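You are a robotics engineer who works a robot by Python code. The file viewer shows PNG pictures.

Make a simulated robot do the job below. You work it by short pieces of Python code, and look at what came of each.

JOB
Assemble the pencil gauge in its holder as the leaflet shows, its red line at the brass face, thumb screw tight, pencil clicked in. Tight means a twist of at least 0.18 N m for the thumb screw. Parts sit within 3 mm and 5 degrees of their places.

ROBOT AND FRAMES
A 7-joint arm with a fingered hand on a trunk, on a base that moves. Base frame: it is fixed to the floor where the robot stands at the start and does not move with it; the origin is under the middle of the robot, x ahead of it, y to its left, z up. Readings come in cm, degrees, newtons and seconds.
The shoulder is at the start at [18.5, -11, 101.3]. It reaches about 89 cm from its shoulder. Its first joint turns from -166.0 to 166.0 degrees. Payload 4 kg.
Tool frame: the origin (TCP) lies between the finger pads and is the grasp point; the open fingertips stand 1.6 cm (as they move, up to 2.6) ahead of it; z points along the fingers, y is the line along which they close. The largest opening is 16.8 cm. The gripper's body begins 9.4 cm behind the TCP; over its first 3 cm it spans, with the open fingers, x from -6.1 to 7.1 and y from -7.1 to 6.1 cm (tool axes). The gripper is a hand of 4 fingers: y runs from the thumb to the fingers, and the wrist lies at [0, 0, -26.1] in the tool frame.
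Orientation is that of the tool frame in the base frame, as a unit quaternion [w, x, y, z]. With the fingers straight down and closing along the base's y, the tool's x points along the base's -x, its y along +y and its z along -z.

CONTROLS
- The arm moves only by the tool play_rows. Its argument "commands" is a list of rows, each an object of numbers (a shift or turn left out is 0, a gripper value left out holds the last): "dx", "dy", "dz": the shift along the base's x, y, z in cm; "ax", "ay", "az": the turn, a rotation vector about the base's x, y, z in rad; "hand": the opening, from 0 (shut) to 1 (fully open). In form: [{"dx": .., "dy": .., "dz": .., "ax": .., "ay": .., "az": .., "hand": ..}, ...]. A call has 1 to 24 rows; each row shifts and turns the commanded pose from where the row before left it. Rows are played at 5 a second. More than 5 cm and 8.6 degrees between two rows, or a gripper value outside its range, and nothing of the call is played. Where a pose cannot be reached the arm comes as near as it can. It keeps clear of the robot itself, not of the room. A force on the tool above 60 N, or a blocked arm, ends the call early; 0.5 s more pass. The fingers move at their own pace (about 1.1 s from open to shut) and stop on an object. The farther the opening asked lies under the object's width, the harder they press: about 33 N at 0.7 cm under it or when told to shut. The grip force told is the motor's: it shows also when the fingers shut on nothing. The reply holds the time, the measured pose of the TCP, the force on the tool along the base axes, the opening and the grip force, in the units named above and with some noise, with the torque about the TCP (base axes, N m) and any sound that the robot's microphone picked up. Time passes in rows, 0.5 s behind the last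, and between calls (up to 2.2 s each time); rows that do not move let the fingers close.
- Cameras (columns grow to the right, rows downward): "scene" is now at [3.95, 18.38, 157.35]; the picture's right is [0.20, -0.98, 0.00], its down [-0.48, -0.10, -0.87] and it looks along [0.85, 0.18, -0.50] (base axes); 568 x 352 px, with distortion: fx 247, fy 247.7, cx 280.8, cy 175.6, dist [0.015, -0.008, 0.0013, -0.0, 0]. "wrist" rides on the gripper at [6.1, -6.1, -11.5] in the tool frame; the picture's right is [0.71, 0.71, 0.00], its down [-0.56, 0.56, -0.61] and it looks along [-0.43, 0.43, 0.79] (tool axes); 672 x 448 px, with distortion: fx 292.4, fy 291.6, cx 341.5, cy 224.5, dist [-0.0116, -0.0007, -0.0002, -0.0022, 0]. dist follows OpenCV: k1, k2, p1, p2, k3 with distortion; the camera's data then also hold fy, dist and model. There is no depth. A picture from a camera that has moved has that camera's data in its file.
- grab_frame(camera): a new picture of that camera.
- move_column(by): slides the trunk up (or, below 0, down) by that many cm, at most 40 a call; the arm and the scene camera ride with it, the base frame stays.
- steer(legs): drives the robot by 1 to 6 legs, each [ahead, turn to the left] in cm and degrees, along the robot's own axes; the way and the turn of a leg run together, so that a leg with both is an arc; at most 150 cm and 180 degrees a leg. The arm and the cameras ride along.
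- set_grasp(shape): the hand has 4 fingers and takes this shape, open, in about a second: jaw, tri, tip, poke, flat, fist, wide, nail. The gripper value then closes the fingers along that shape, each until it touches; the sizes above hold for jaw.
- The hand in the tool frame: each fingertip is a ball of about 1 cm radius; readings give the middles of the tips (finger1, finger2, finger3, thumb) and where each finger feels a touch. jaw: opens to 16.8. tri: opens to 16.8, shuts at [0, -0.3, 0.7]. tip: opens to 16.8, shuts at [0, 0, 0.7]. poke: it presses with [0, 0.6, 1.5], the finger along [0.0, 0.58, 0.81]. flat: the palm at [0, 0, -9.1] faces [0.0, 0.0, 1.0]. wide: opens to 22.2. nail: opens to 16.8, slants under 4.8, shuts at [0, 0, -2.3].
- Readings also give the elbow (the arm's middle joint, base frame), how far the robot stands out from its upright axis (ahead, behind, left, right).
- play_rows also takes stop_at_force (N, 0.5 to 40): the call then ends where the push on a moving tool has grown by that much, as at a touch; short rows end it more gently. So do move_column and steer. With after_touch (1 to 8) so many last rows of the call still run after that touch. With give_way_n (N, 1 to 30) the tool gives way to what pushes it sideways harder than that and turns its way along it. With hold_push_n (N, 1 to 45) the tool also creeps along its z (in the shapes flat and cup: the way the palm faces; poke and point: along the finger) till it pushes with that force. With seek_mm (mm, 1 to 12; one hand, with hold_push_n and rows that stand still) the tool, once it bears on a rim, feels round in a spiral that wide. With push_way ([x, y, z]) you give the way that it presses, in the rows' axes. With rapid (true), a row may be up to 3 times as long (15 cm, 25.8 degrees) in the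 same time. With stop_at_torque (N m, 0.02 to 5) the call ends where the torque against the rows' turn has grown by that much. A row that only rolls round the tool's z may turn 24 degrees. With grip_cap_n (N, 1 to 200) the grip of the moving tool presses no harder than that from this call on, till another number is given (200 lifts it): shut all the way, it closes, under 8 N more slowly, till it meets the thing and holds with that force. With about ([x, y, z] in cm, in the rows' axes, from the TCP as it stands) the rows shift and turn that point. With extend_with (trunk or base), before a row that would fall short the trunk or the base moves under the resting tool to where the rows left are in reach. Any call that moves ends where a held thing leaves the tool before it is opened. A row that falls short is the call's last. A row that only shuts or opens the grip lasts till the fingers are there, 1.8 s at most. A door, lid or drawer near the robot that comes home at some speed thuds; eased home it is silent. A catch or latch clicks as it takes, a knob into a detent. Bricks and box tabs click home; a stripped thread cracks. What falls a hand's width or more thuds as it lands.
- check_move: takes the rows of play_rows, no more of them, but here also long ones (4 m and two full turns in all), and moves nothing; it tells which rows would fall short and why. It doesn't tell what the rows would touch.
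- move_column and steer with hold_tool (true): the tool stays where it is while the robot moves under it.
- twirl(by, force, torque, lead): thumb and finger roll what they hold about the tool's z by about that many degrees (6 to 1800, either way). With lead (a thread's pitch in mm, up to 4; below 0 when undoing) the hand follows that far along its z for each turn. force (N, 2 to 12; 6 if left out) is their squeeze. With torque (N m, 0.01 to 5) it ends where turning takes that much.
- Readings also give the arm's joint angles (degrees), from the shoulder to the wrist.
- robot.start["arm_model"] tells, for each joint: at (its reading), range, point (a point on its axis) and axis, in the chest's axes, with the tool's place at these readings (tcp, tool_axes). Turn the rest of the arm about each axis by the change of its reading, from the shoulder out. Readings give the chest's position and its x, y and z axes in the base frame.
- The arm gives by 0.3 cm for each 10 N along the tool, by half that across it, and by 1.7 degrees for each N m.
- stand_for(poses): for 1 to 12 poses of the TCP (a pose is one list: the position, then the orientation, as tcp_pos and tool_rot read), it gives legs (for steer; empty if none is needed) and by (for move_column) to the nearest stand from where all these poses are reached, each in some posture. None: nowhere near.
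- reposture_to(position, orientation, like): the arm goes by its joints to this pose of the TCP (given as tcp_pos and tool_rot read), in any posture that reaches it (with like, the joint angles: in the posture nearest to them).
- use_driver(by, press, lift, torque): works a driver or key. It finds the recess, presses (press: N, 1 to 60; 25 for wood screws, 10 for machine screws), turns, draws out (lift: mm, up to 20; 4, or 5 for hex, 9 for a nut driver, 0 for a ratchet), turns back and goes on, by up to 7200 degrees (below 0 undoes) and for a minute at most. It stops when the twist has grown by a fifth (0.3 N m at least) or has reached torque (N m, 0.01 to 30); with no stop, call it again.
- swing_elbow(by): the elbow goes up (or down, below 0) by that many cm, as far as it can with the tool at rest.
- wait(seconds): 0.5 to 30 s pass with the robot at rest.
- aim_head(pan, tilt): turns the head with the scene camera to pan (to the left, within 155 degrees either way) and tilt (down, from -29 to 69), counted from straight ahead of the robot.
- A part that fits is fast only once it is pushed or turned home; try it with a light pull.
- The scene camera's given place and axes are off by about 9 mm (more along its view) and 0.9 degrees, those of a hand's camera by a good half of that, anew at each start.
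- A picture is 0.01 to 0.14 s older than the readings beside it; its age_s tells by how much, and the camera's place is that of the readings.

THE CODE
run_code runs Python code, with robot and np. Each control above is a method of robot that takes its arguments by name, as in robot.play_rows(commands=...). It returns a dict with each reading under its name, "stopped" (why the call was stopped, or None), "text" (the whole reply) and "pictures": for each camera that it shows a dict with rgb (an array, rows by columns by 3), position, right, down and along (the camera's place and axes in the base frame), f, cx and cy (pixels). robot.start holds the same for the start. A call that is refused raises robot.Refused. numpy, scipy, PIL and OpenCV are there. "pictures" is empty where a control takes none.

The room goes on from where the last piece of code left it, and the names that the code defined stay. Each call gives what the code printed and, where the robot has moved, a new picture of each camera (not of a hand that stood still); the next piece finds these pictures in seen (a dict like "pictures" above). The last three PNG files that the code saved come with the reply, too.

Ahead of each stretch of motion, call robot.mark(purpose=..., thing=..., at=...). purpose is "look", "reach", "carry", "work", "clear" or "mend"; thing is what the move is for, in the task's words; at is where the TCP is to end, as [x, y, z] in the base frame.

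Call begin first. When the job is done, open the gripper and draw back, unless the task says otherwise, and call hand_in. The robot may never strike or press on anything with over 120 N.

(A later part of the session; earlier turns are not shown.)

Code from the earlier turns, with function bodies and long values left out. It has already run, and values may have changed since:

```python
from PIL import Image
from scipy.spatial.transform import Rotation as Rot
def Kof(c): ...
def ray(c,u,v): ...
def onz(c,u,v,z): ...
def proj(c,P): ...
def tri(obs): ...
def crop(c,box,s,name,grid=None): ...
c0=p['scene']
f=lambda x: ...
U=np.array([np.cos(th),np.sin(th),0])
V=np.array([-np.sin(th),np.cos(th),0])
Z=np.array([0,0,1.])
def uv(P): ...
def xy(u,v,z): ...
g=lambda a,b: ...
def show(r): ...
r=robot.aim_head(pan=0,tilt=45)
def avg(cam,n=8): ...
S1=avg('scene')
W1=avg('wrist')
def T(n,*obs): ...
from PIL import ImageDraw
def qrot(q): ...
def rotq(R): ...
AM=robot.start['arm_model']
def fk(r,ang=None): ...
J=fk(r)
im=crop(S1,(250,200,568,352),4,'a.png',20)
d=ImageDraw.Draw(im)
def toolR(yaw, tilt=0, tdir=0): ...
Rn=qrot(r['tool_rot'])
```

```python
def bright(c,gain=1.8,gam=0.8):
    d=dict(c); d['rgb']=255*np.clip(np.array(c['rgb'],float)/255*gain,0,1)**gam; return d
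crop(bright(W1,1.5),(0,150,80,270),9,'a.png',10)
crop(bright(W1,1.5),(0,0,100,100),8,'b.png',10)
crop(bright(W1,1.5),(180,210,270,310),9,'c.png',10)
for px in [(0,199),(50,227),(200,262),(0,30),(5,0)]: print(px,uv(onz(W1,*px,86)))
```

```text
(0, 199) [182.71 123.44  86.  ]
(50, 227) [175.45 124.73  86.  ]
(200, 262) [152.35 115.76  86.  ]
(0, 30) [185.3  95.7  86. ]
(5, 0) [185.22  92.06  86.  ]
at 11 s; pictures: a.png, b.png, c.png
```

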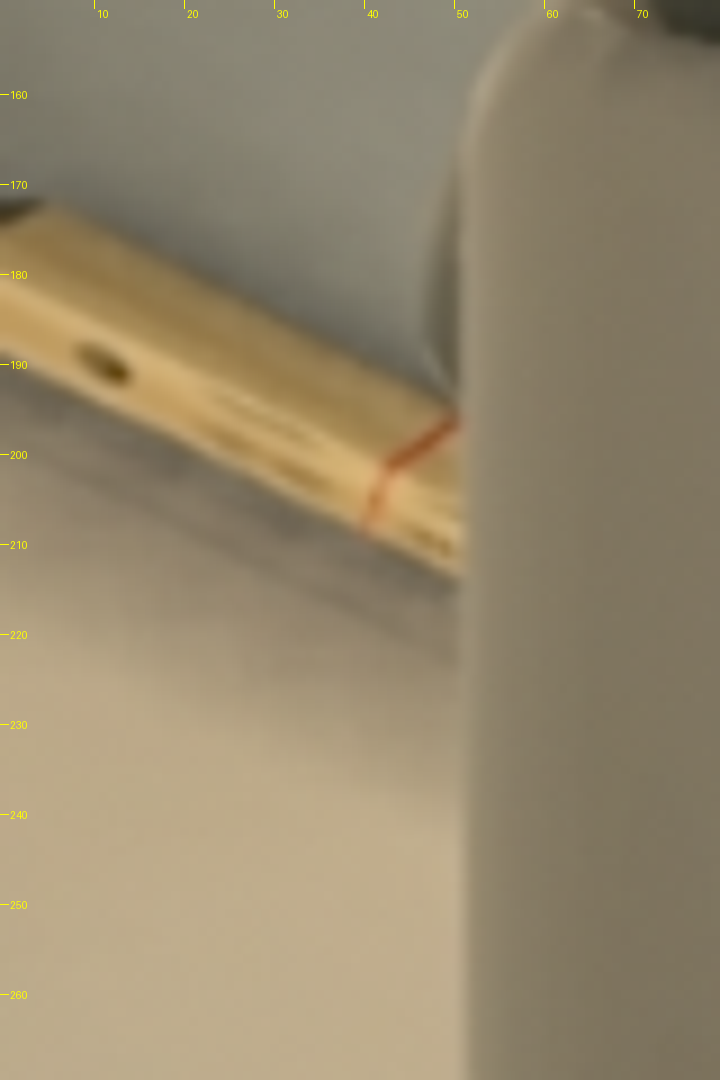

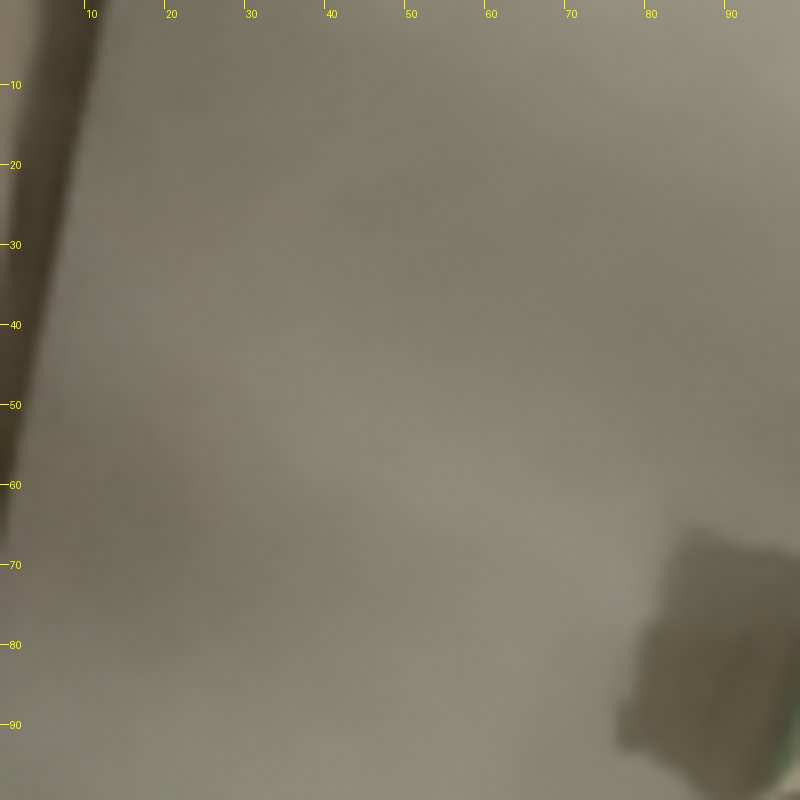

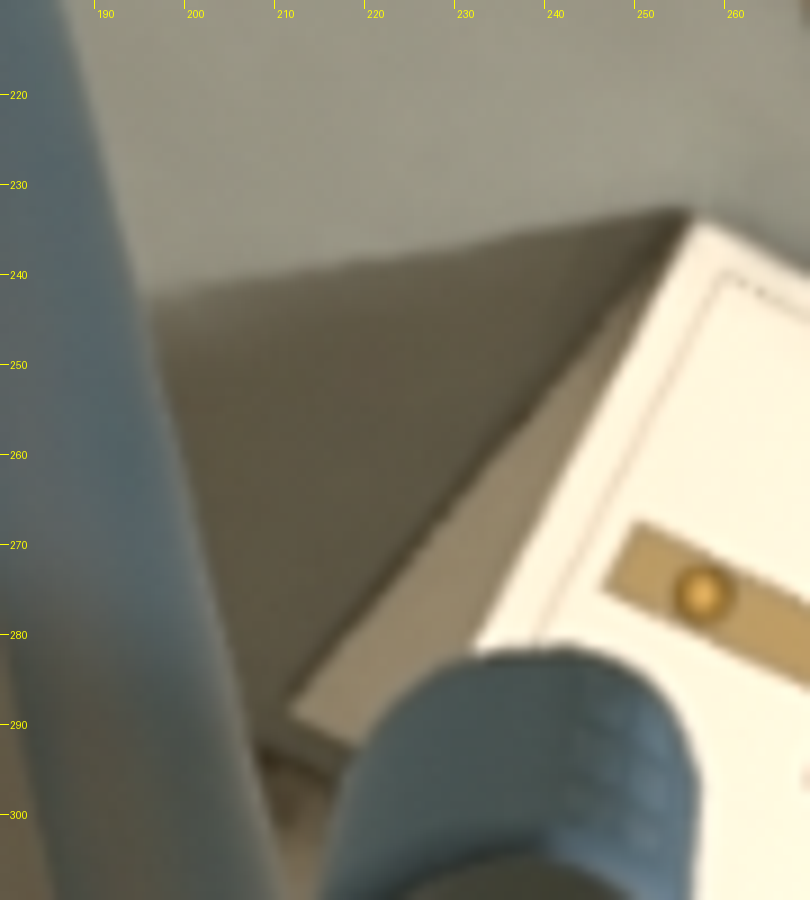

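```python
for n,px in [('back edge',(0,200)),('back edge',(50,222.5)),('back edge',(209,293)),('side edge',(12,0)),('side edge',(0,66)),('side wall',(4,0)),('beam bottom near end',(5,172)),('red bottom',(50.5,195.5))]: print(n,uv(onz(W1,*px,86)))
for z in (87.6,88,88.2):
    print(z,[uv(onz(W1,*px,z)) for px in [(42.3,201.7),(39.7,208.5),(11.2,190),(0,180.5),(0,188)]])
```

```text
back edge [182.69 123.68  86.  ]
back edge [175.64 123.59  86.  ]
back edge [147.04 123.18  86.  ]
side edge [184.64  91.57  86.  ]
side edge [184.86 100.13  86.  ]
side wall [185.3   92.13  86.  ]
beam bottom near end [182.66 117.02  86.  ]
red bottom [176.6  117.28  86.  ]
87.6 [array([176.6 , 117.42,  87.6 ]), array([176.68, 119.19,  87.6 ]), array([180.57, 118.08,  87.6 ]), array([182.05, 117.22,  87.6 ]), array([181.91, 118.78,  87.6 ])]
88 [array([176.4, 116.9,  88. ]), array([176.48, 118.65,  88.  ]), array([180.33, 117.55,  88.  ]), array([181.79, 116.69,  88.  ]), array([181.65, 118.24,  88.  ])]
88.2 [array([176.3 , 116.64,  88.2 ]), array([176.38, 118.38,  88.2 ]), array([180.21, 117.29,  88.2 ]), array([181.66, 116.43,  88.2 ]), array([181.53, 117.97,  88.2 ])]
at 11 s; pictures: none, as the robot has not moved
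```

```python
robot.mark(purpose="reach",thing="beam",at=list(map(float,xy(153.7,93.2,113.4))))
r=robot.steer(legs=[[18,0]])
print(r['text'],r['stopped'])
print(np.array([uv(j) for j in fk(r)]))
S2=avg('scene');W2=avg('wrist')
```

```text
clock: 16.6
tcp_pos: [174.66, 39.31, 113.42]
tool_rot: [0.001, -0.557, 0.83, -0.001]
force: [0.5, 0.2, 0.7]
moment: [0.01, 0.03, -0.01]
gripper_width: 16.78
grip_force: 0.0
shape: jaw
fingertips: [[9.3, 0.03, 0.68], [0.02, 9.38, 0.73], [-9.3, 0.0, 0.75], [0.02, -9.32, 0.69]]
joint angles: [41.3, -56.1, -5.3, 95.1, -26.4, 90.2, -48.7]
elbow: [174.11, 11.03, 135.85]
trunk travel left (down, up): [-57.7, 1.3]
robot x, y, heading: [157.1, -3.0, 67.7]
stands out: [56.2, 25.6, 26.7, 26.7]
chest position: [157.0, -2.94, 109.29]
chest axes: [[0.3788, 0.9255, 0.0], [-0.9255, 0.3788, 0.0], [0.0, 0.0, 1.0]]
head pan, tilt: [0.1, 45.0]
stops so far: 1
stopped in leg 1: the robot was blocked (the scanner: something stands in the base's way); the commanded pose is now the measured one stopped in leg 1: the robot was blocked (the scanner: something stands in the base's way); the commanded pose is now the measured one
[[150.4   52.49  93.32]
 [162.19  64.17 101.32]
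 [162.19  64.17 109.3 ]
 [161.97  65.32 135.74]
 [157.99  86.08 139.41]
 [153.46  92.04 139.44]
 [153.47  92.04 132.44]
 [153.5   92.06 113.36]]
at 17 s; pictures: scene, wrist
```

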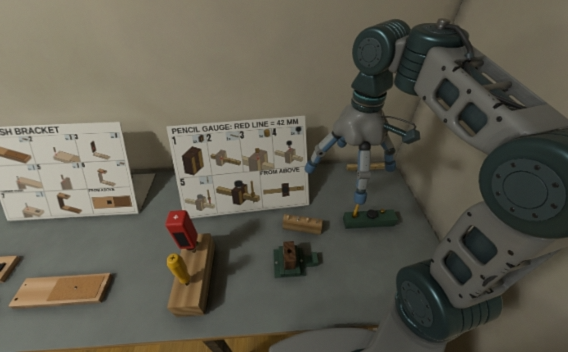

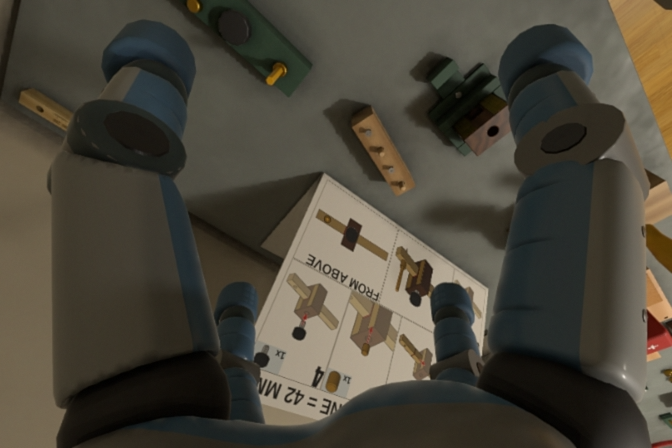

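```python
r2=r
crop(bright(W2),(160,0,330,110),8,'a.png',10)
crop(bright(W2),(0,60,100,150),10,'b.png',10)
crop(bright(S2),(265,150,415,290),8,'c.png',10)
```

```text
at 17 s; pictures: a.png, b.png, c.png
```

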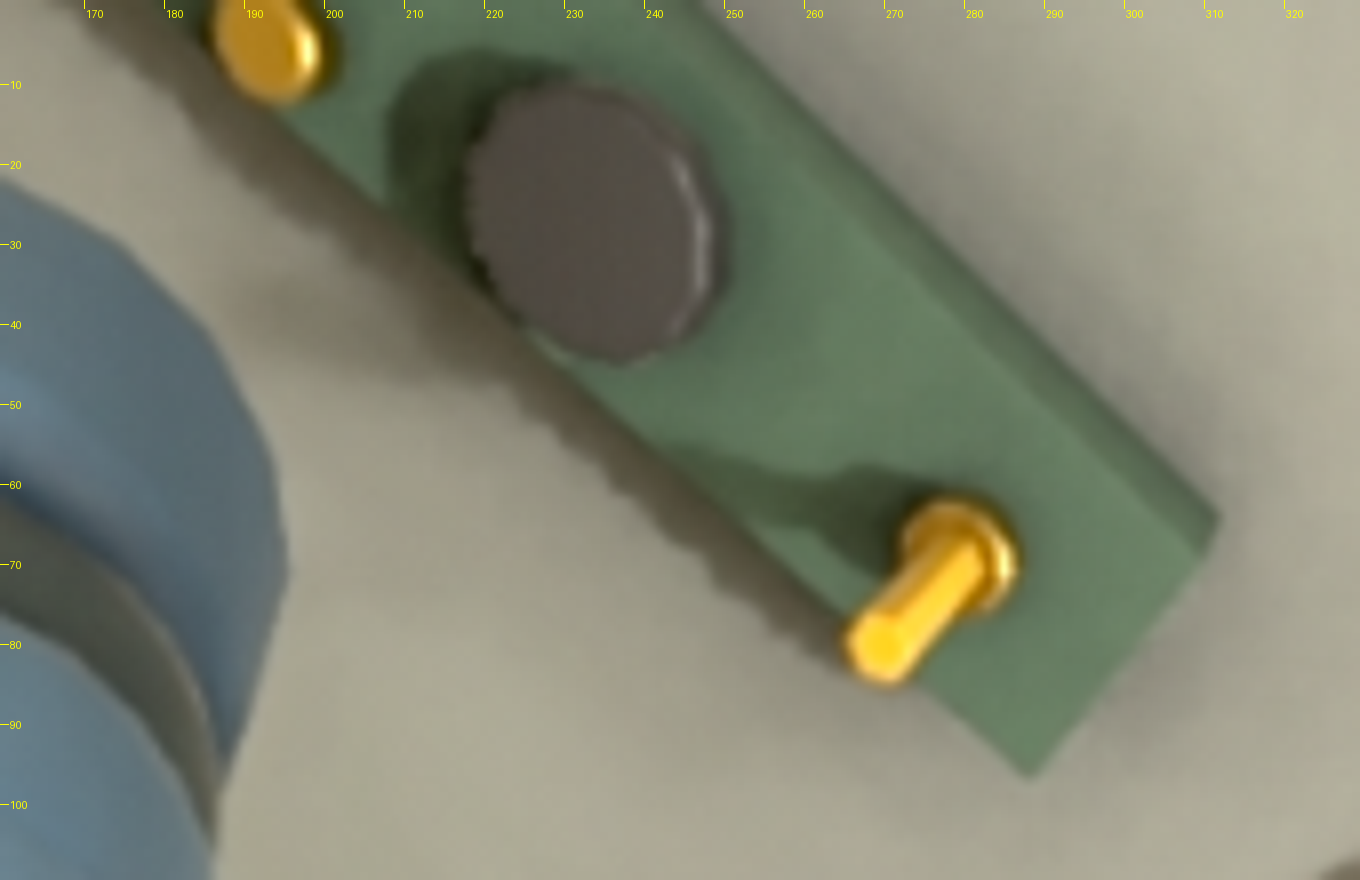

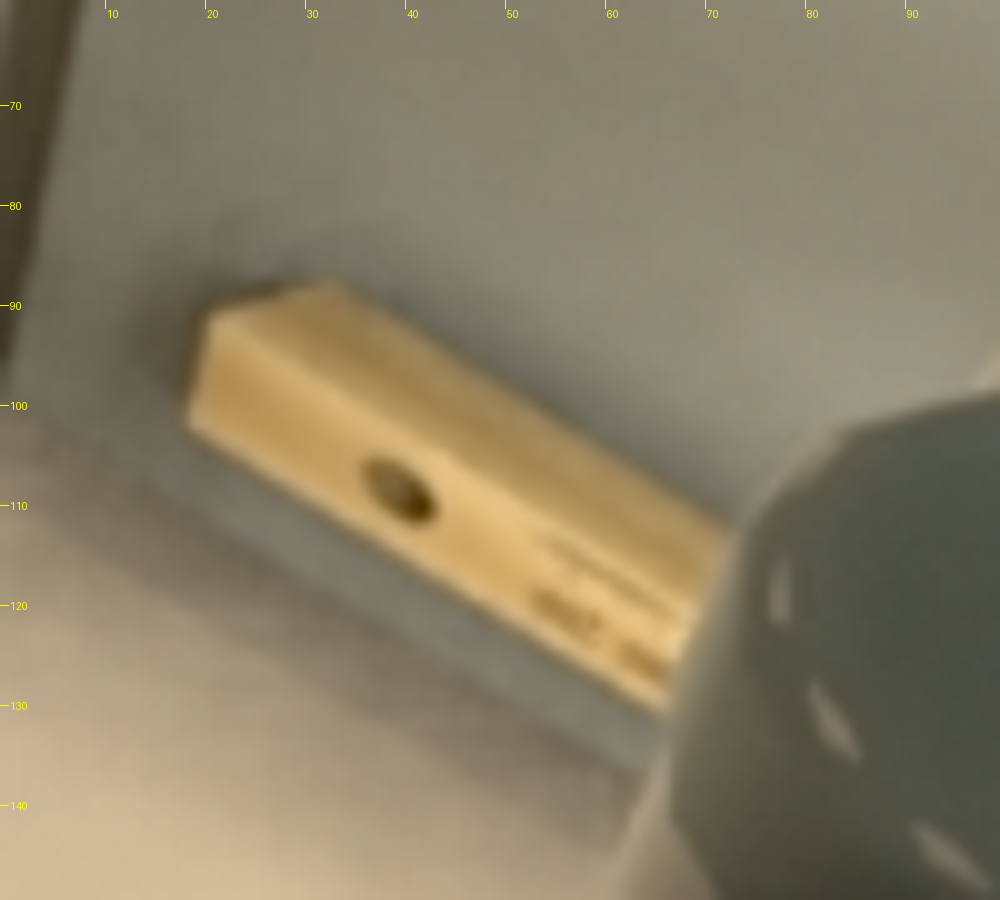

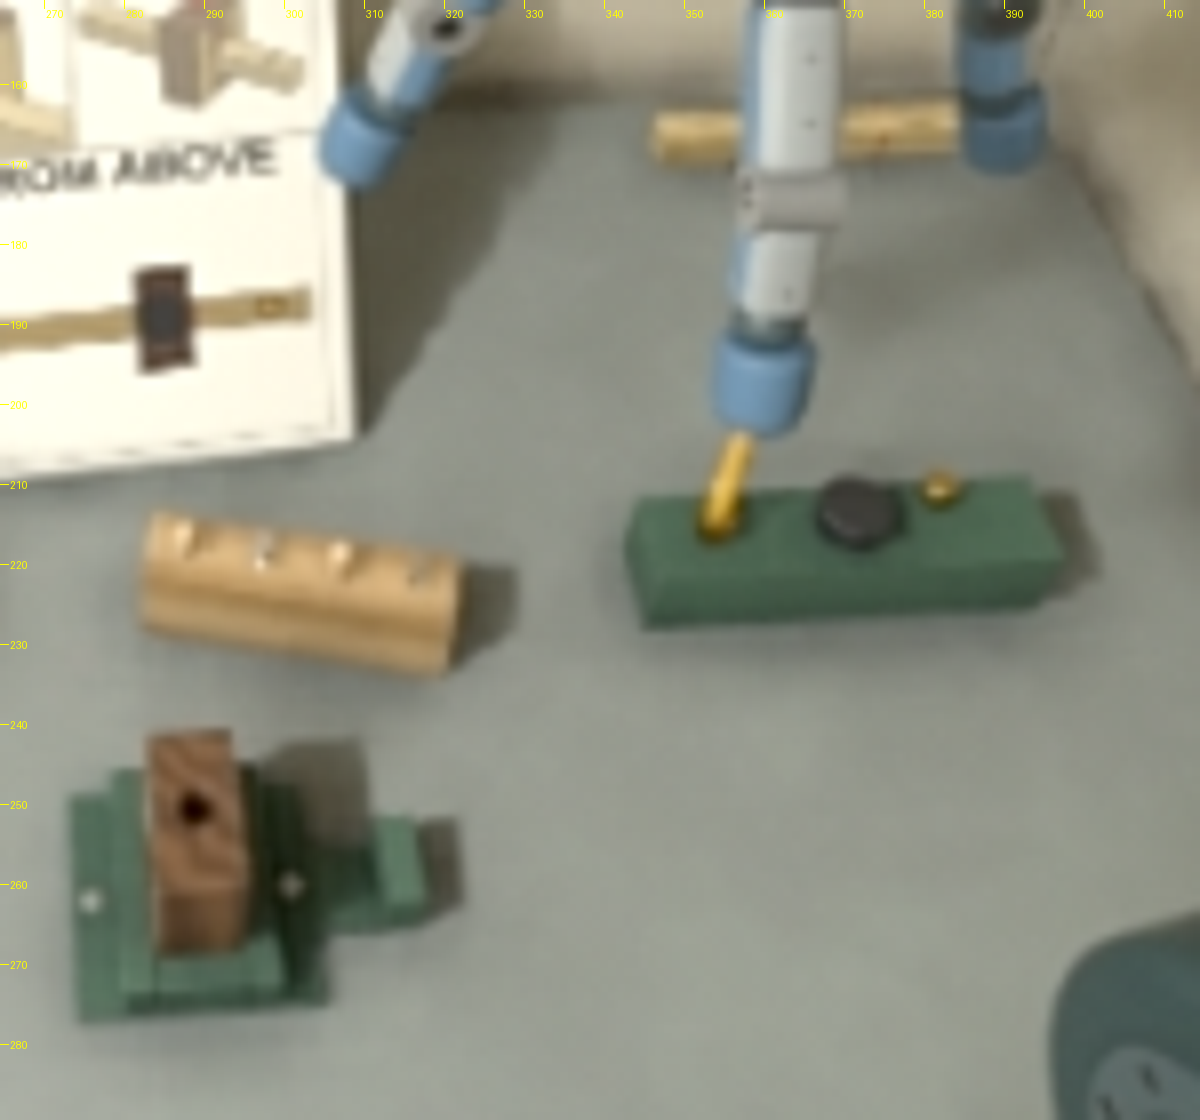

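```python
crop(bright(W2,2.2),(415,45,525,165),9,'a.png',10)
im=crop(bright(W2,1.5,1),(245,170,495,420),5,'b.png'); im.rotate(180+25,Image.BICUBIC).save('b.png')
crop(bright(S2,1.5,1),(160,110,320,220),8,'c.png')
```

```text
at 17 s; pictures: a.png, b.png, c.png
```

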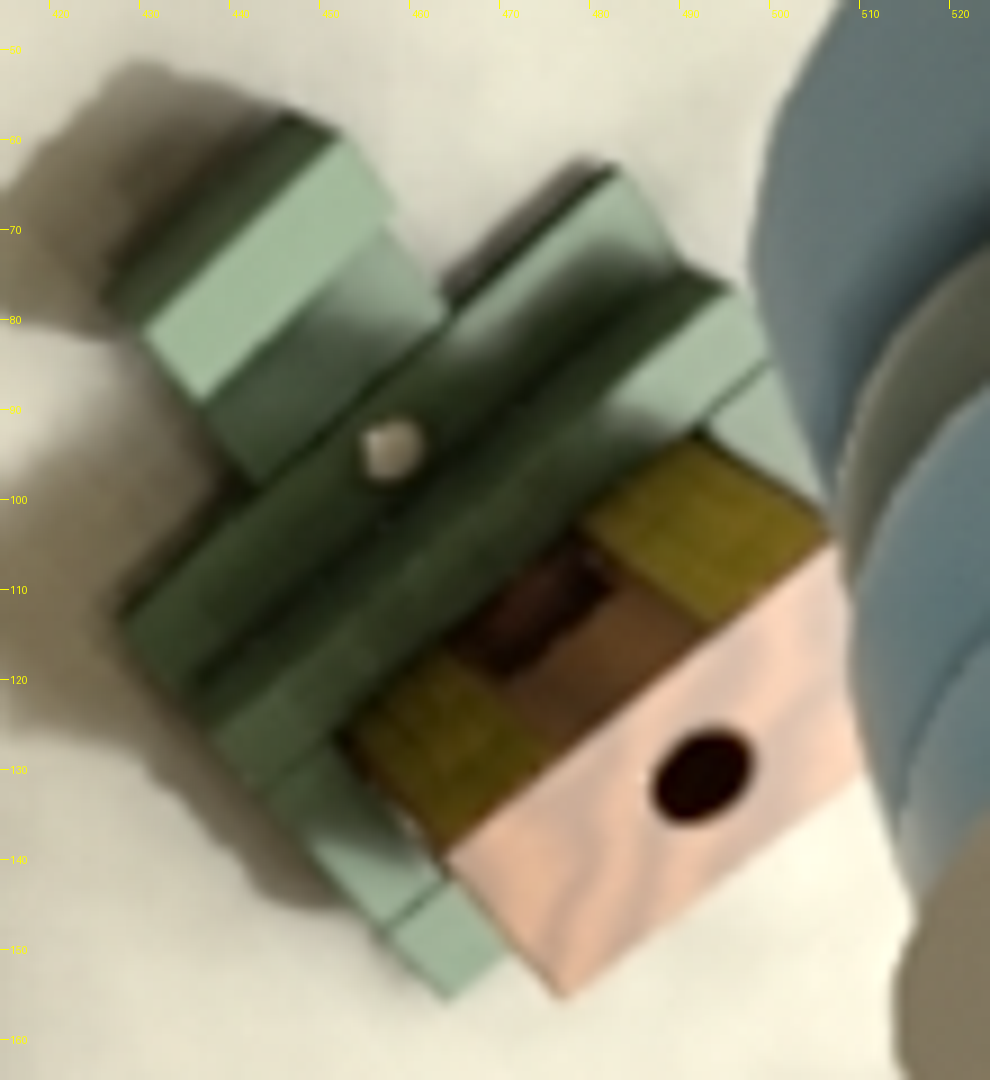

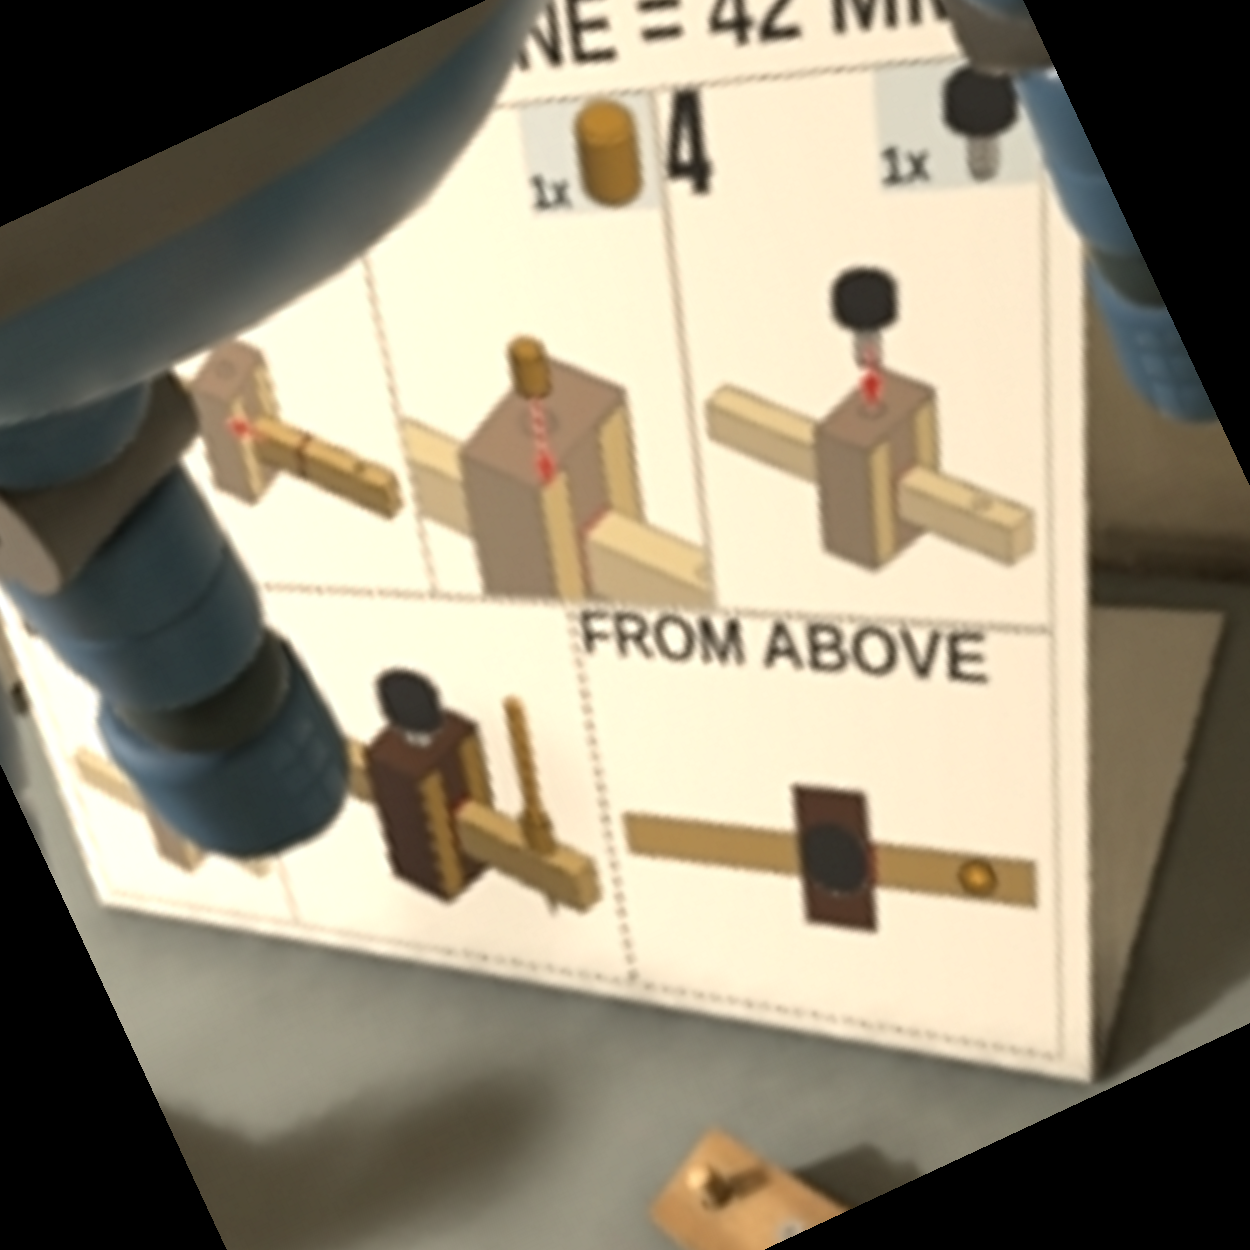

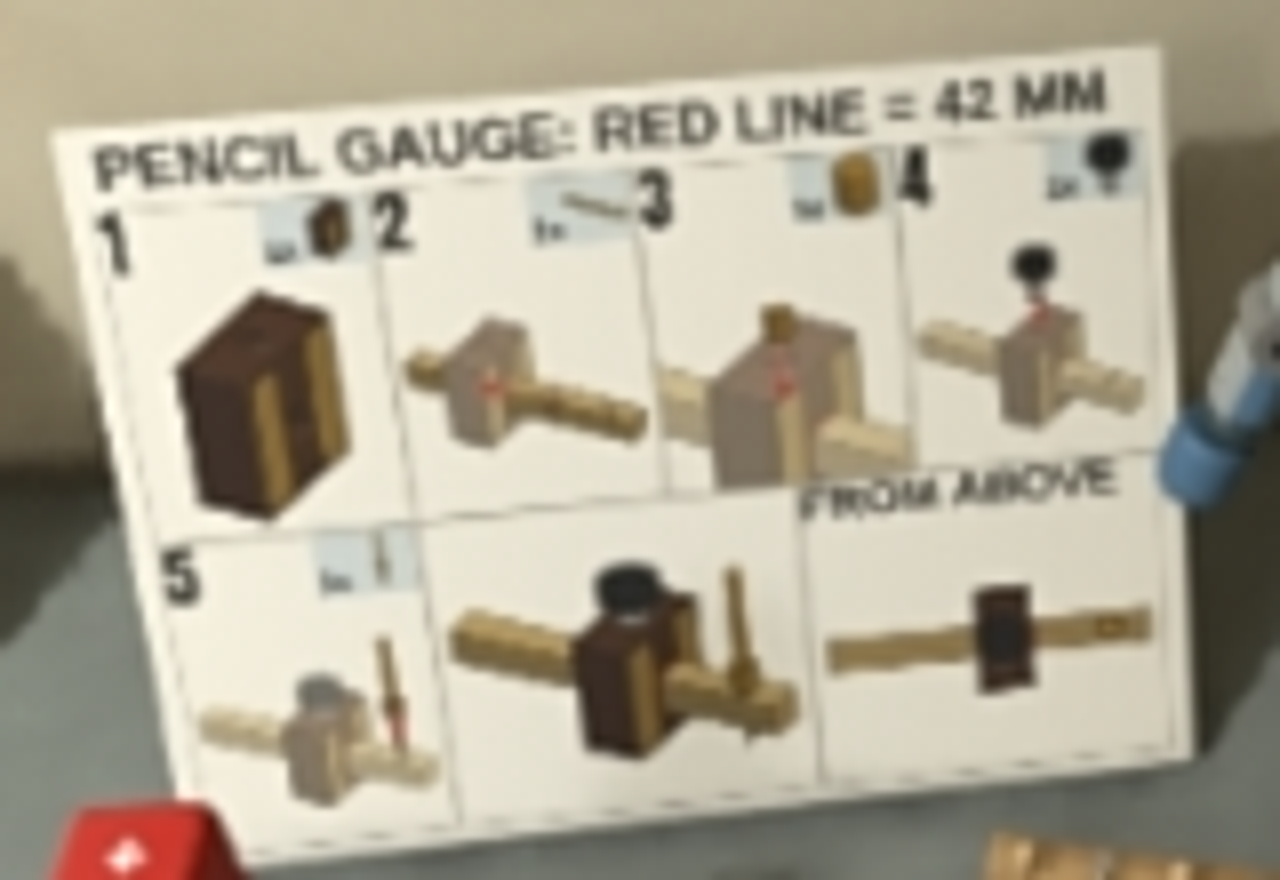

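```python
from scipy.spatial.transform import Slerp
cur=r2; HAND=1.0
def pose(r=None):
    r=r or cur
    return np.array(r['tcp_pos'],float),qrot(r['tool_rot'])
def path_rows(wps,step=3.0,astep=7.0,start=None,ease=True,nmin=2):
    # wps: list of (pos(base), R or None, hand or None); smooth path, <=24 rows
    P0,R0=start or pose()
    Ps=[P0];Rs=[R0];Hs=[HAND]
    for w in wps:
        Ps.append(np.array(w[0],float));Rs.append(Rs[-1] if w[1] is None else w[1]);Hs.append(Hs[-1] if len(w)<3 or w[2] is None else w[2])
    L=[max(np.linalg.norm(Ps[i+1]-Ps[i])/step,np.degrees(Rot.from_matrix(Rs[i+1]@Rs[i].T).magnitude())/astep,abs(Hs[i+1]-Hs[i])/0.18,1e-3) for i in range(len(wps))]
    S=np.concatenate([[0],np.cumsum(L)]);n=max(nmin,int(np.ceil(S[-1]))+(2 if ease else 0))
    w=np.ones(n)
    if ease and n>=5: w[0]=w[-1]=0.35;w[1]=w[-2]=0.75
    s=np.concatenate([[0],np.cumsum(w)])/w.sum()*S[-1];s[-1]=S[-1]
    PP=np.stack([np.interp(s,S,np.array(Ps)[:,k]) for k in range(3)],1)
    if len(wps)>1 and n>4:
        PP[1:-1]=0.25*PP[:-2]+0.5*PP[1:-1]+0.25*PP[2:]
    RR=Slerp(S,Rot.from_matrix(np.array(Rs)))(np.clip(s,0,S[-1]));HH=np.interp(s,S,Hs)
    rows=[]
    for i in range(n):
        d=PP[i+1]-PP[i];a=(RR[i+1]*RR[i].inv()).as_rotvec()
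        row=dict(dx=float(d[0]),dy=float(d[1]),dz=float(d[2]),ax=float(a[0]),ay=float(a[1]),az=float(a[2]))
        if max(Hs)-min(Hs)>1e-6: row['hand']=float(HH[i+1])
        rows.append(row)
    return rows,Hs[-1]
def yawtilt(R):
    y=uv(R[:,1]);z=uv(R[:,2])
    return np.array([np.degrees(np.arctan2(y[1],y[0])),np.degrees(np.arcsin(z[0])),np.degrees(np.arcsin(z[1]))])
def rep(r,full=False):
    global cur
    cur=r;P,R=pose(r)
    print('t',r['clock'],'tcp',uv(P),'yaw,lean u,v',yawtilt(R),'F',uv(r['force']),'M',uv(r['moment']),'w',r['gripper_width'],'gf',r['grip_force'],'stopped',r['stopped'])
    skip=('clock','tcp_pos','tool_rot','force','moment','gripper_width','grip_force','trunk travel left (down, up)','robot x, y, heading','stands out','chest position','chest axes','head pan, tilt','elbow','shape')
    for l in r['text'].split('\n'):
        if full or l.split(':')[0] not in skip: print('   ',l)
    print('    elbow',uv(r['elbow']),'chest',uv(r['chest position']))
    return r
def play(rows,**k):
    global HAND
    for row in rows:
        if 'hand' in row: HAND=row['hand']
    return rep(robot.play_rows(commands=rows,**k))
def go(wps,step=3.0,astep=7.0,ease=True,**k):
    rows,h=path_rows(wps,step,astep,ease=ease)
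    assert len(rows)<=24,len(rows)
    return play(rows,**k)
def mark(purpose,thing,P): robot.mark(purpose=purpose,thing=thing,at=[float(x) for x in P])
rows,_=path_rows([(xy(166,99,106),toolR(135),1.0),(xy(174,116,96),toolR(135,5,90),.3),(xy(174,118.1,88.6),toolR(135,5,90),.3)])
print(len(rows),robot.check_move(commands=rows)['text'])
mark('reach','beam',xy(166,99,106))
r=go([(xy(166,99,106),toolR(135),1.0)])
S3=avg('scene');W3=avg('wrist');r3=r
```

```text
18 every row is in reach
fingertips at the last pose, as now bent (base frame): [[194.0, 53.3, 87.3], [198.1, 65.8, 88.4], [210.6, 61.6, 88.4], [206.5, 49.2, 87.3]]
t 18.8 tcp [166.12  98.99 106.08] yaw,lean u,v [135.01   0.     0.  ] F [ 0.29  0.41 -0.4 ] M [-0.04 -0.   -0.02] w 16.78 gf 0.0 stopped None
    fingertips: [[9.3, 0.03, 0.68], [0.02, 9.38, 0.73], [-9.3, 0.0, 0.75], [0.02, -9.32, 0.69]]
    joint angles: [58.5, -61.1, 14.5, 86.3, -0.1, 79.2, -46.3]
    joints allow a turn about the tool's z of: [230.0, -200.0]
    stops so far: 1
    elbow [165.5   70.08 133.93] chest [149.97  46.51 109.43]
at 19 s; pictures: scene, wrist
```

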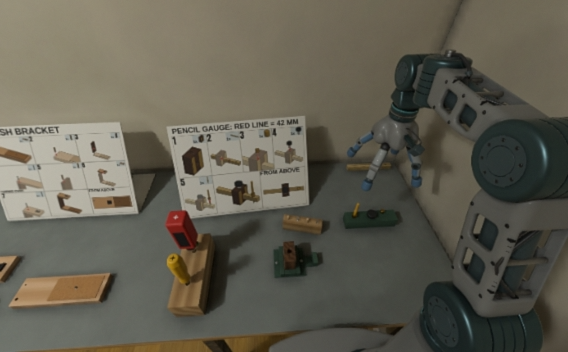

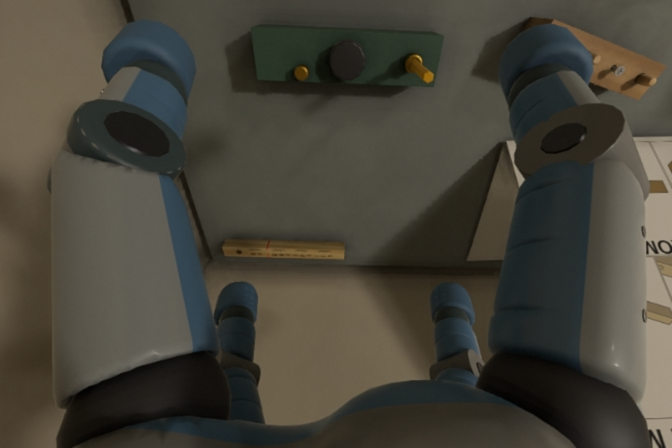

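```python
crop(bright(W3),(195,225,360,290),9,'a.png',10)
crop(bright(W3),(240,15,455,100),7,'b.png',10)
crop(bright(S3),(335,150,425,235),12,'c.png',10)
```

```text
at 19 s; pictures: a.png, b.png, c.png
```

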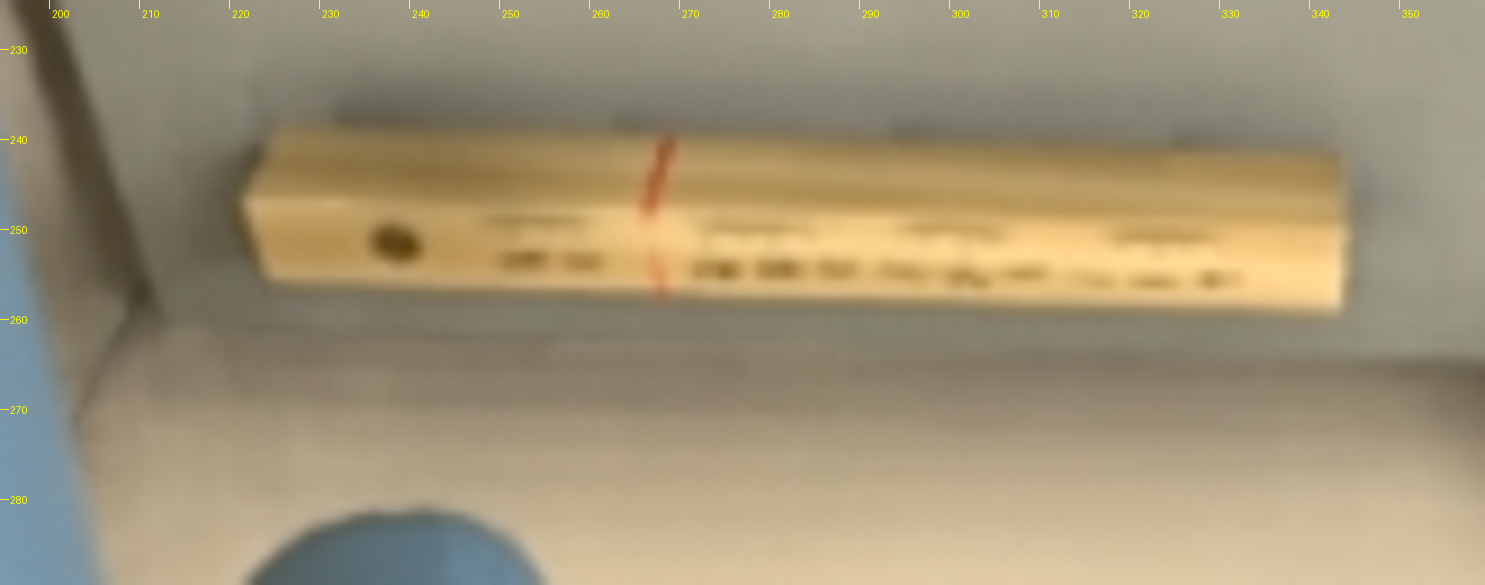

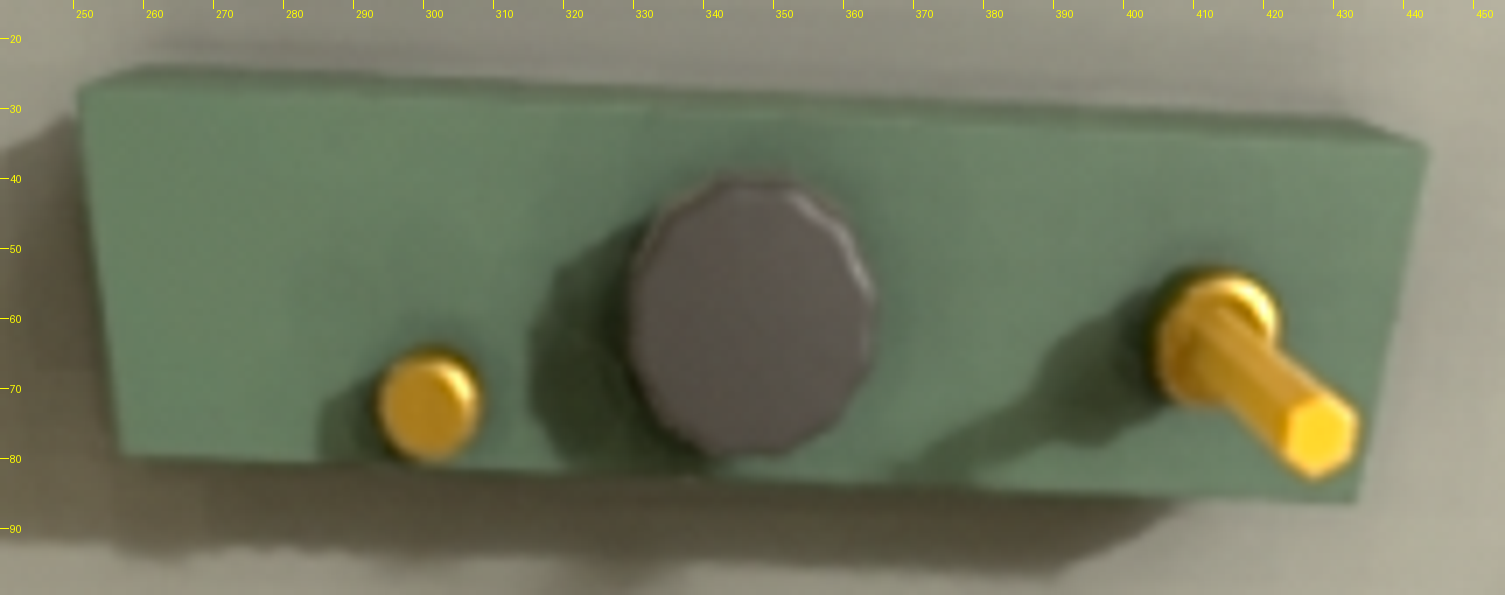

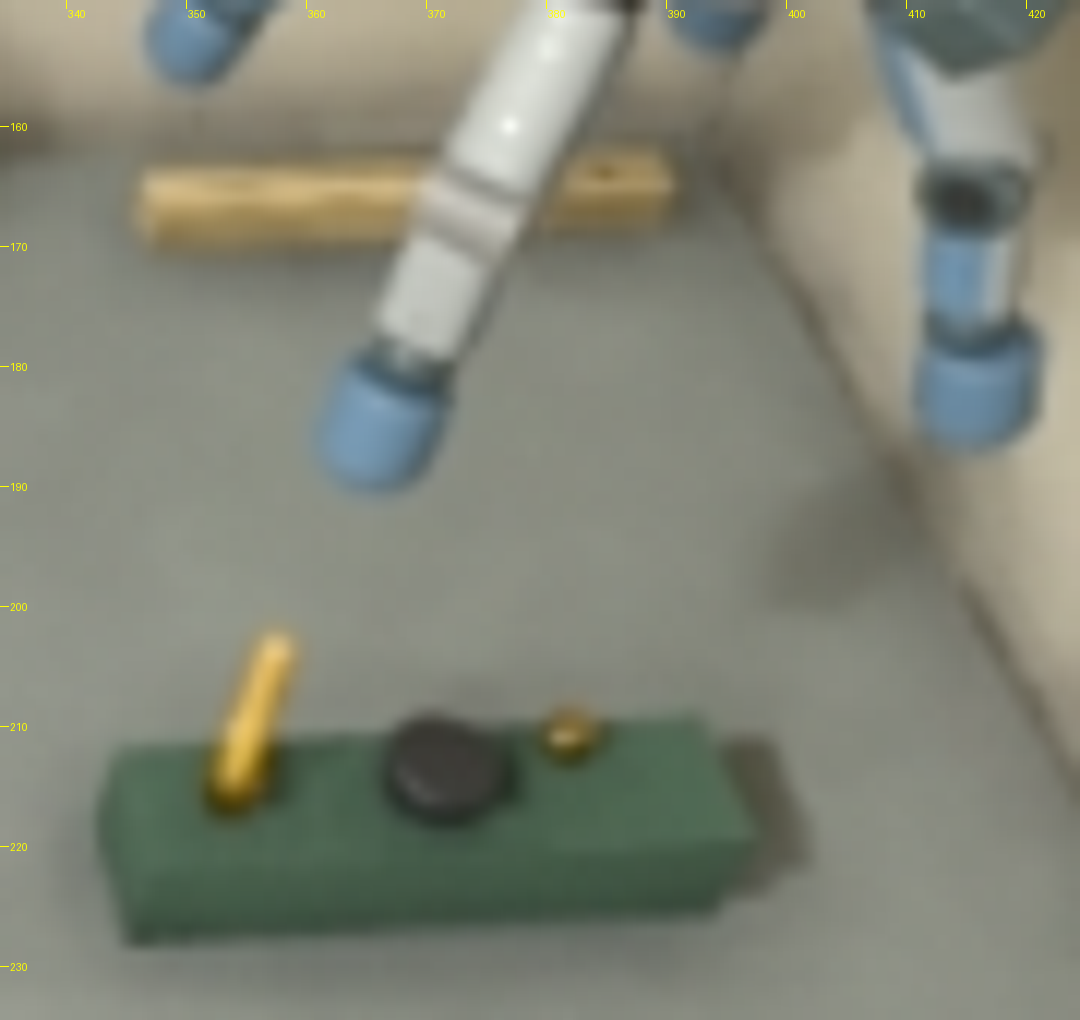

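```python
from scipy.optimize import least_squares
VW={'W1':W1,'W2':W2,'W3':W3,'S1':S1,'S2':S2,'S3':S3}
OB={
'W3':dict(bhole=(238.5,251.6),btnr=(221.5,246.5),btfr=(224.1,255.5),bbnr=(224.7,238.7),btnl=(344.3,249.6),btfl=(343.5,259.2),bbnl=(343.6,241.5),redn=(266.6,248.2),redf=(268.1,257.1),
  rtnr=(250.5,27.4),rtfr=(256.8,79.6),rtnl=(443.8,35.6),rtfl=(433.4,86.5),rbnl=(432.6,31.5),pad=(300.9,72.9),screw=(346.8,60.2),pencil=(428.1,76.8)),
'W2':dict(rtnl=(309.9,69),rbnl=(312.3,64),rtfl=(288.3,97),pencil=(269.8,80.5),screw=(233,27.7),pad=(192.5,5),bhole=(39.5,108.6),btnr=(20.5,91.1),btfr=(18.2,102),bbnr=(32.7,87.8),
  shole=(492.6,130.8),sfr=(464.1,140.3),sfl=(477.2,155.6),snr=(507.3,103.9),pnr=(452.3,59.7),pfr=(430.4,81.3),pfl=(437.1,89.2),pnl=(458.4,67.8),sh=(458.1,94.4)),
'W1':dict(shole=(379.2,215.1),snr=(387.8,196.3),snl=(401.5,208),sfl=(371.2,232),sfr=(357,220.7),pnr=(345.7,157.8),pnl=(351.8,163.3),pfl=(336.3,178),pfr=(330.5,172.8),sh=(359,178.5),
  rbnl=(234.5,156.9),rtnl=(227.5,166.5),rtfl=(213.1,185.7),pencil=(183.1,190.9),bhole=(11.2,190),redn=(42.3,201.7),redf=(39.7,208.5),bbnr=(5,172)),
'S3':dict(pencil=(357.6,203.5),screw=(371.6,213.1),pad=(382,210.3),rbnl=(345.1,228.4),rtnr=(397.6,219.3),rtfr=(392.6,208.8),rtfl=(344.3,212),bhole=(384.8,163.8)),
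'S2':dict(shole=(288.9,250.4),sfl=(282.9,241.4),sfr=(293.5,240.6),sh=(300.9,260),snl=(283.9,261.3),snr=(295.3,260.4)),
'S1':dict(shole=(286.1,200.9),sfl=(281.3,193.8),pencil=(345.3,164.3),rbnl=(335,188.3),sh=(296.6,211.8)),
}
def corr(c,x):
    d=dict(c);B=np.stack([c['right'],c['down'],c['along']],1)
    u_,_,vt=np.linalg.svd(B);B=u_@vt
    d['position']=np.array(c['position'])+B@x[:3]
    B2=B@Rot.from_rotvec(np.radians(x[3:6])).as_matrix()
    d['right'],d['down'],d['along']=B2[:,0],B2[:,1],B2[:,2];return d
CAL={'W':np.zeros(6),'S':np.zeros(6)};PT={}
def BA(extra=None,verbose=True,sp=0.04,sa=0.05):
    global PT,VC
    names=sorted({n for v in OB for n in OB[v] if sum(n in OB[w] for w in OB)>=2})
    views=list(OB)
    P0=[tri([(corr(VW[v],CAL[v[0]]),*OB[v][n]) for v in OB if n in OB[v]])[0] for n in names]
    x0=np.concatenate([CAL['W'],CAL['S'],np.zeros(6*len(views)),np.ravel(P0)])
    def unpack(x):
        cams={v:corr(VW[v],(x[:6] if v[0]=='W' else x[6:12])+x[12+6*i:18+6*i]) for i,v in enumerate(views)}
        return cams,dict(zip(names,x[12+6*len(views):].reshape(-1,3)))
    def res(x,det=False):
        cams,pts=unpack(x);out=[x[:3]/.3,x[3:6]/.35,x[6:9]/.6,x[9:12]/.6];D={}
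        out.append((x[12:12+6*len(views)].reshape(-1,6)/np.array([sp]*3+[sa]*3)).ravel())
        for v in views:
            ns=[n for n in OB[v] if n in pts]
            if not ns: continue
            e=proj(cams[v],[pts[n] for n in ns])-np.array([OB[v][n] for n in ns]);out.append(e.ravel()/(0.4 if v[0]=='W' else .5));D[v]=dict(zip(ns,e))
        if extra: out.append(np.array(extra(pts,cams,x)))
        return D if det else np.concatenate(out)
    s=least_squares(res,x0,loss='soft_l1',f_scale=2)
    CAL['W'],CAL['S']=s.x[:6],s.x[6:12];VC,PT=unpack(s.x)
    sd=np.sqrt(np.diag(np.linalg.inv(s.jac.T@s.jac)))
    print('W',CAL['W'],sd[:6],'S',CAL['S'],sd[6:12],'cost',s.cost,len(s.fun)-len(s.x))
    D=res(s.x,True)
    for v in D: print(v,'rms %.2f'%np.sqrt(np.mean([e@e for e in D[v].values()])),{n:e for n,e in D[v].items() if np.linalg.norm(e)>1})
    if verbose:
        for i,n in enumerate(names): print(n,uv(PT[n]),sd[12+6*len(views)+3*i:][:3])
BA()
```

```text
W [-0.27  0.28  0.03  0.01  0.16 -0.36] [0.14 0.22 0.25 0.19 0.17 0.18] S [-0.3   0.11  0.76 -0.46  0.56  1.17] [0.42 0.43 0.39 0.31 0.29 0.3 ] cost 20.794813985734393 68
W3 rms 0.31 {}
W2 rms 0.24 {}
W1 rms 0.28 {}
S3 rms 0.23 {}
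S2 rms 0.29 {}
S1 rms 0.34 {}
bbnr [182.92 118.63  85.34] [0.34 0.32 0.5 ]
bhole [180.63 119.34  87.28] [0.32 0.34 0.49]
btfr [183.22 120.76  86.63] [0.71 0.61 0.87]
btnr [183.09 118.85  86.8 ] [0.71 0.57 0.88]
pad [169.72  95.9   89.87] [0.14 0.15 0.42]
pencil [160.24  95.05  95.37] [0.13 0.15 0.33]
pfl [145.14  84.98  87.82] [0.16 0.17 0.37]
pfr [146.31  84.96  87.63] [0.16 0.16 0.37]
pnl [144.99  81.9   87.51] [0.16 0.16 0.37]
pnr [146.18  81.87  87.45] [0.16 0.16 0.37]
rbnl [157.76  93.13  85.37] [0.13 0.15 0.35]
redf [176.58 120.22  87.46] [0.35 0.44 0.56]
redn [176.59 118.66  87.29] [0.33 0.4  0.54]
rtfl [157.85  97.08  88.88] [0.14 0.16 0.35]
rtfr [173.78  96.62  89.08] [0.19 0.15 0.55]
rtnl [157.73  93.12  88.73] [0.13 0.15 0.35]
rtnr [173.68  92.72  88.9 ] [0.16 0.13 0.49]
screw [165.8   94.85  90.28] [0.13 0.15 0.39]
sfl [137.02  86.53  92.08] [0.18 0.18 0.35]
sfr [139.89  86.46  92.04] [0.18 0.18 0.35]
sh [141.92  83.55  85.96] [0.17 0.17 0.36]
shole [138.34  83.63  92.05] [0.18 0.18 0.34]
snl [136.68  80.89  91.68] [0.2  0.22 0.41]
snr [139.55  80.86  91.67] [0.18 0.17 0.35]
at 19 s; pictures: none, as the robot has not moved
```

```python
c=VC['W3']
zt=85.4
for n,px in [('back edge',(230,261)),('back edge',(300,263)),('back edge',(355,264.5)),('side',(200.3,225)),('side',(211,255)),('band',(195.5,225)),('corner',(209.5,258.5))]: print(n,uv(onz(c,*px,zt)))
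for px in [(209.5,258.5),(203,271)]:
    o,d=ray(c,*px);o=uv(o);d=uv(d);print([ (o+d*(v-o[1])/d[1]) for v in (124.5,126,128)])
for n,px in OB['W3'].items():
    if n.startswith('bt') or n.startswith('red') or n=='bhole': print(n,uv(onz(c,*px,zt+2.0)))
    if n.startswith('bb'): print(n,uv(onz(c,*px,zt)))
def ring(c,P,R,rad,z,d,box,s,col):
    a=np.linspace(0,2*np.pi,49)
    q=proj(c,P+np.stack([rad*np.cos(a),rad*np.sin(a),z+0*a],1)@R.T)
    d.line([tuple((x+.5-np.array(box[:2]))*s) for x in q],fill=col)
for nm,rr,box,fn in (('S2',r2,(295,10,435,210),'a.png'),('S3',r3,(335,40,475,200),'b.png')):
    im=crop(bright(VC[nm],1.5),box,7,fn);d=ImageDraw.Draw(im);P,R=pose(rr)
    ring(VC[nm],P,R,6,-10.5,d,box,7,'red');ring(VC[nm],P,R,9.35,.7,d,box,7,'yellow');ring(VC[nm],P,R,4,-17,d,box,7,'red')
    for t in rr['fingertips']:
        q=(proj(VC[nm],P+R@np.array(t))[0]+.5-np.array(box[:2]))*7;d.ellipse([q[0]-3,q[1]-3,q[0]+3,q[1]+3],fill='red')
    im.save(fn)
im=crop(bright(VC['W3'],1.5),(0,0,672,448),2,'c.png');d=ImageDraw.Draw(im);P,R=pose(r3)
def circ(c,Pc,rad,d,box,s,col='red'):
    o=np.array(c['position']);w=Pc-o;D=np.linalg.norm(w);w/=D;e1=np.cross(w,c['down']);e1/=np.linalg.norm(e1);e2=np.cross(w,e1)
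    a=np.linspace(0,2*np.pi,49);h=np.arcsin(rad/D)
    q=proj(c,o+np.cos(h)*w+np.sin(h)*(np.outer(np.cos(a),e1)+np.outer(np.sin(a),e2)))
    d.line([tuple((x+.5-np.array(box[:2]))*s) for x in q],fill=col)
for t in r3['fingertips']: circ(VC['W3'],P+R@np.array(t),1,d,(0,0),2)
im.save('c.png')
```

```text
back edge [183.27 123.12  85.4 ]
back edge [172.5  123.48  85.4 ]
back edge [163.94 123.76  85.4 ]
side [185.81 116.06  85.4 ]
side [185.86 121.86  85.4 ]
band [186.48 116.07  85.4 ]
corner [186.29 122.6   85.4 ]
[array([187.48, 124.5 ,  83.48]), array([188.43, 126.  ,  81.96]), array([189.69, 128.  ,  79.94])]
[array([187.51, 124.5 ,  86.24]), array([188.46, 126.  ,  84.84]), array([189.72, 128.  ,  82.98])]
bhole [180.59 119.24  87.4 ]
btnr [182.75 118.28  87.4 ]
btfr [182.8  120.01  87.4 ]
bbnr [183.   118.57  85.4 ]
btnl [165.7  118.75  87.4 ]
btfl [165.79 120.64  87.4 ]
bbnl [165.78 119.    85.4 ]
redn [176.54 118.56  87.4 ]
redf [176.58 120.29  87.4 ]
at 19 s; pictures: a.png, b.png, c.png
```

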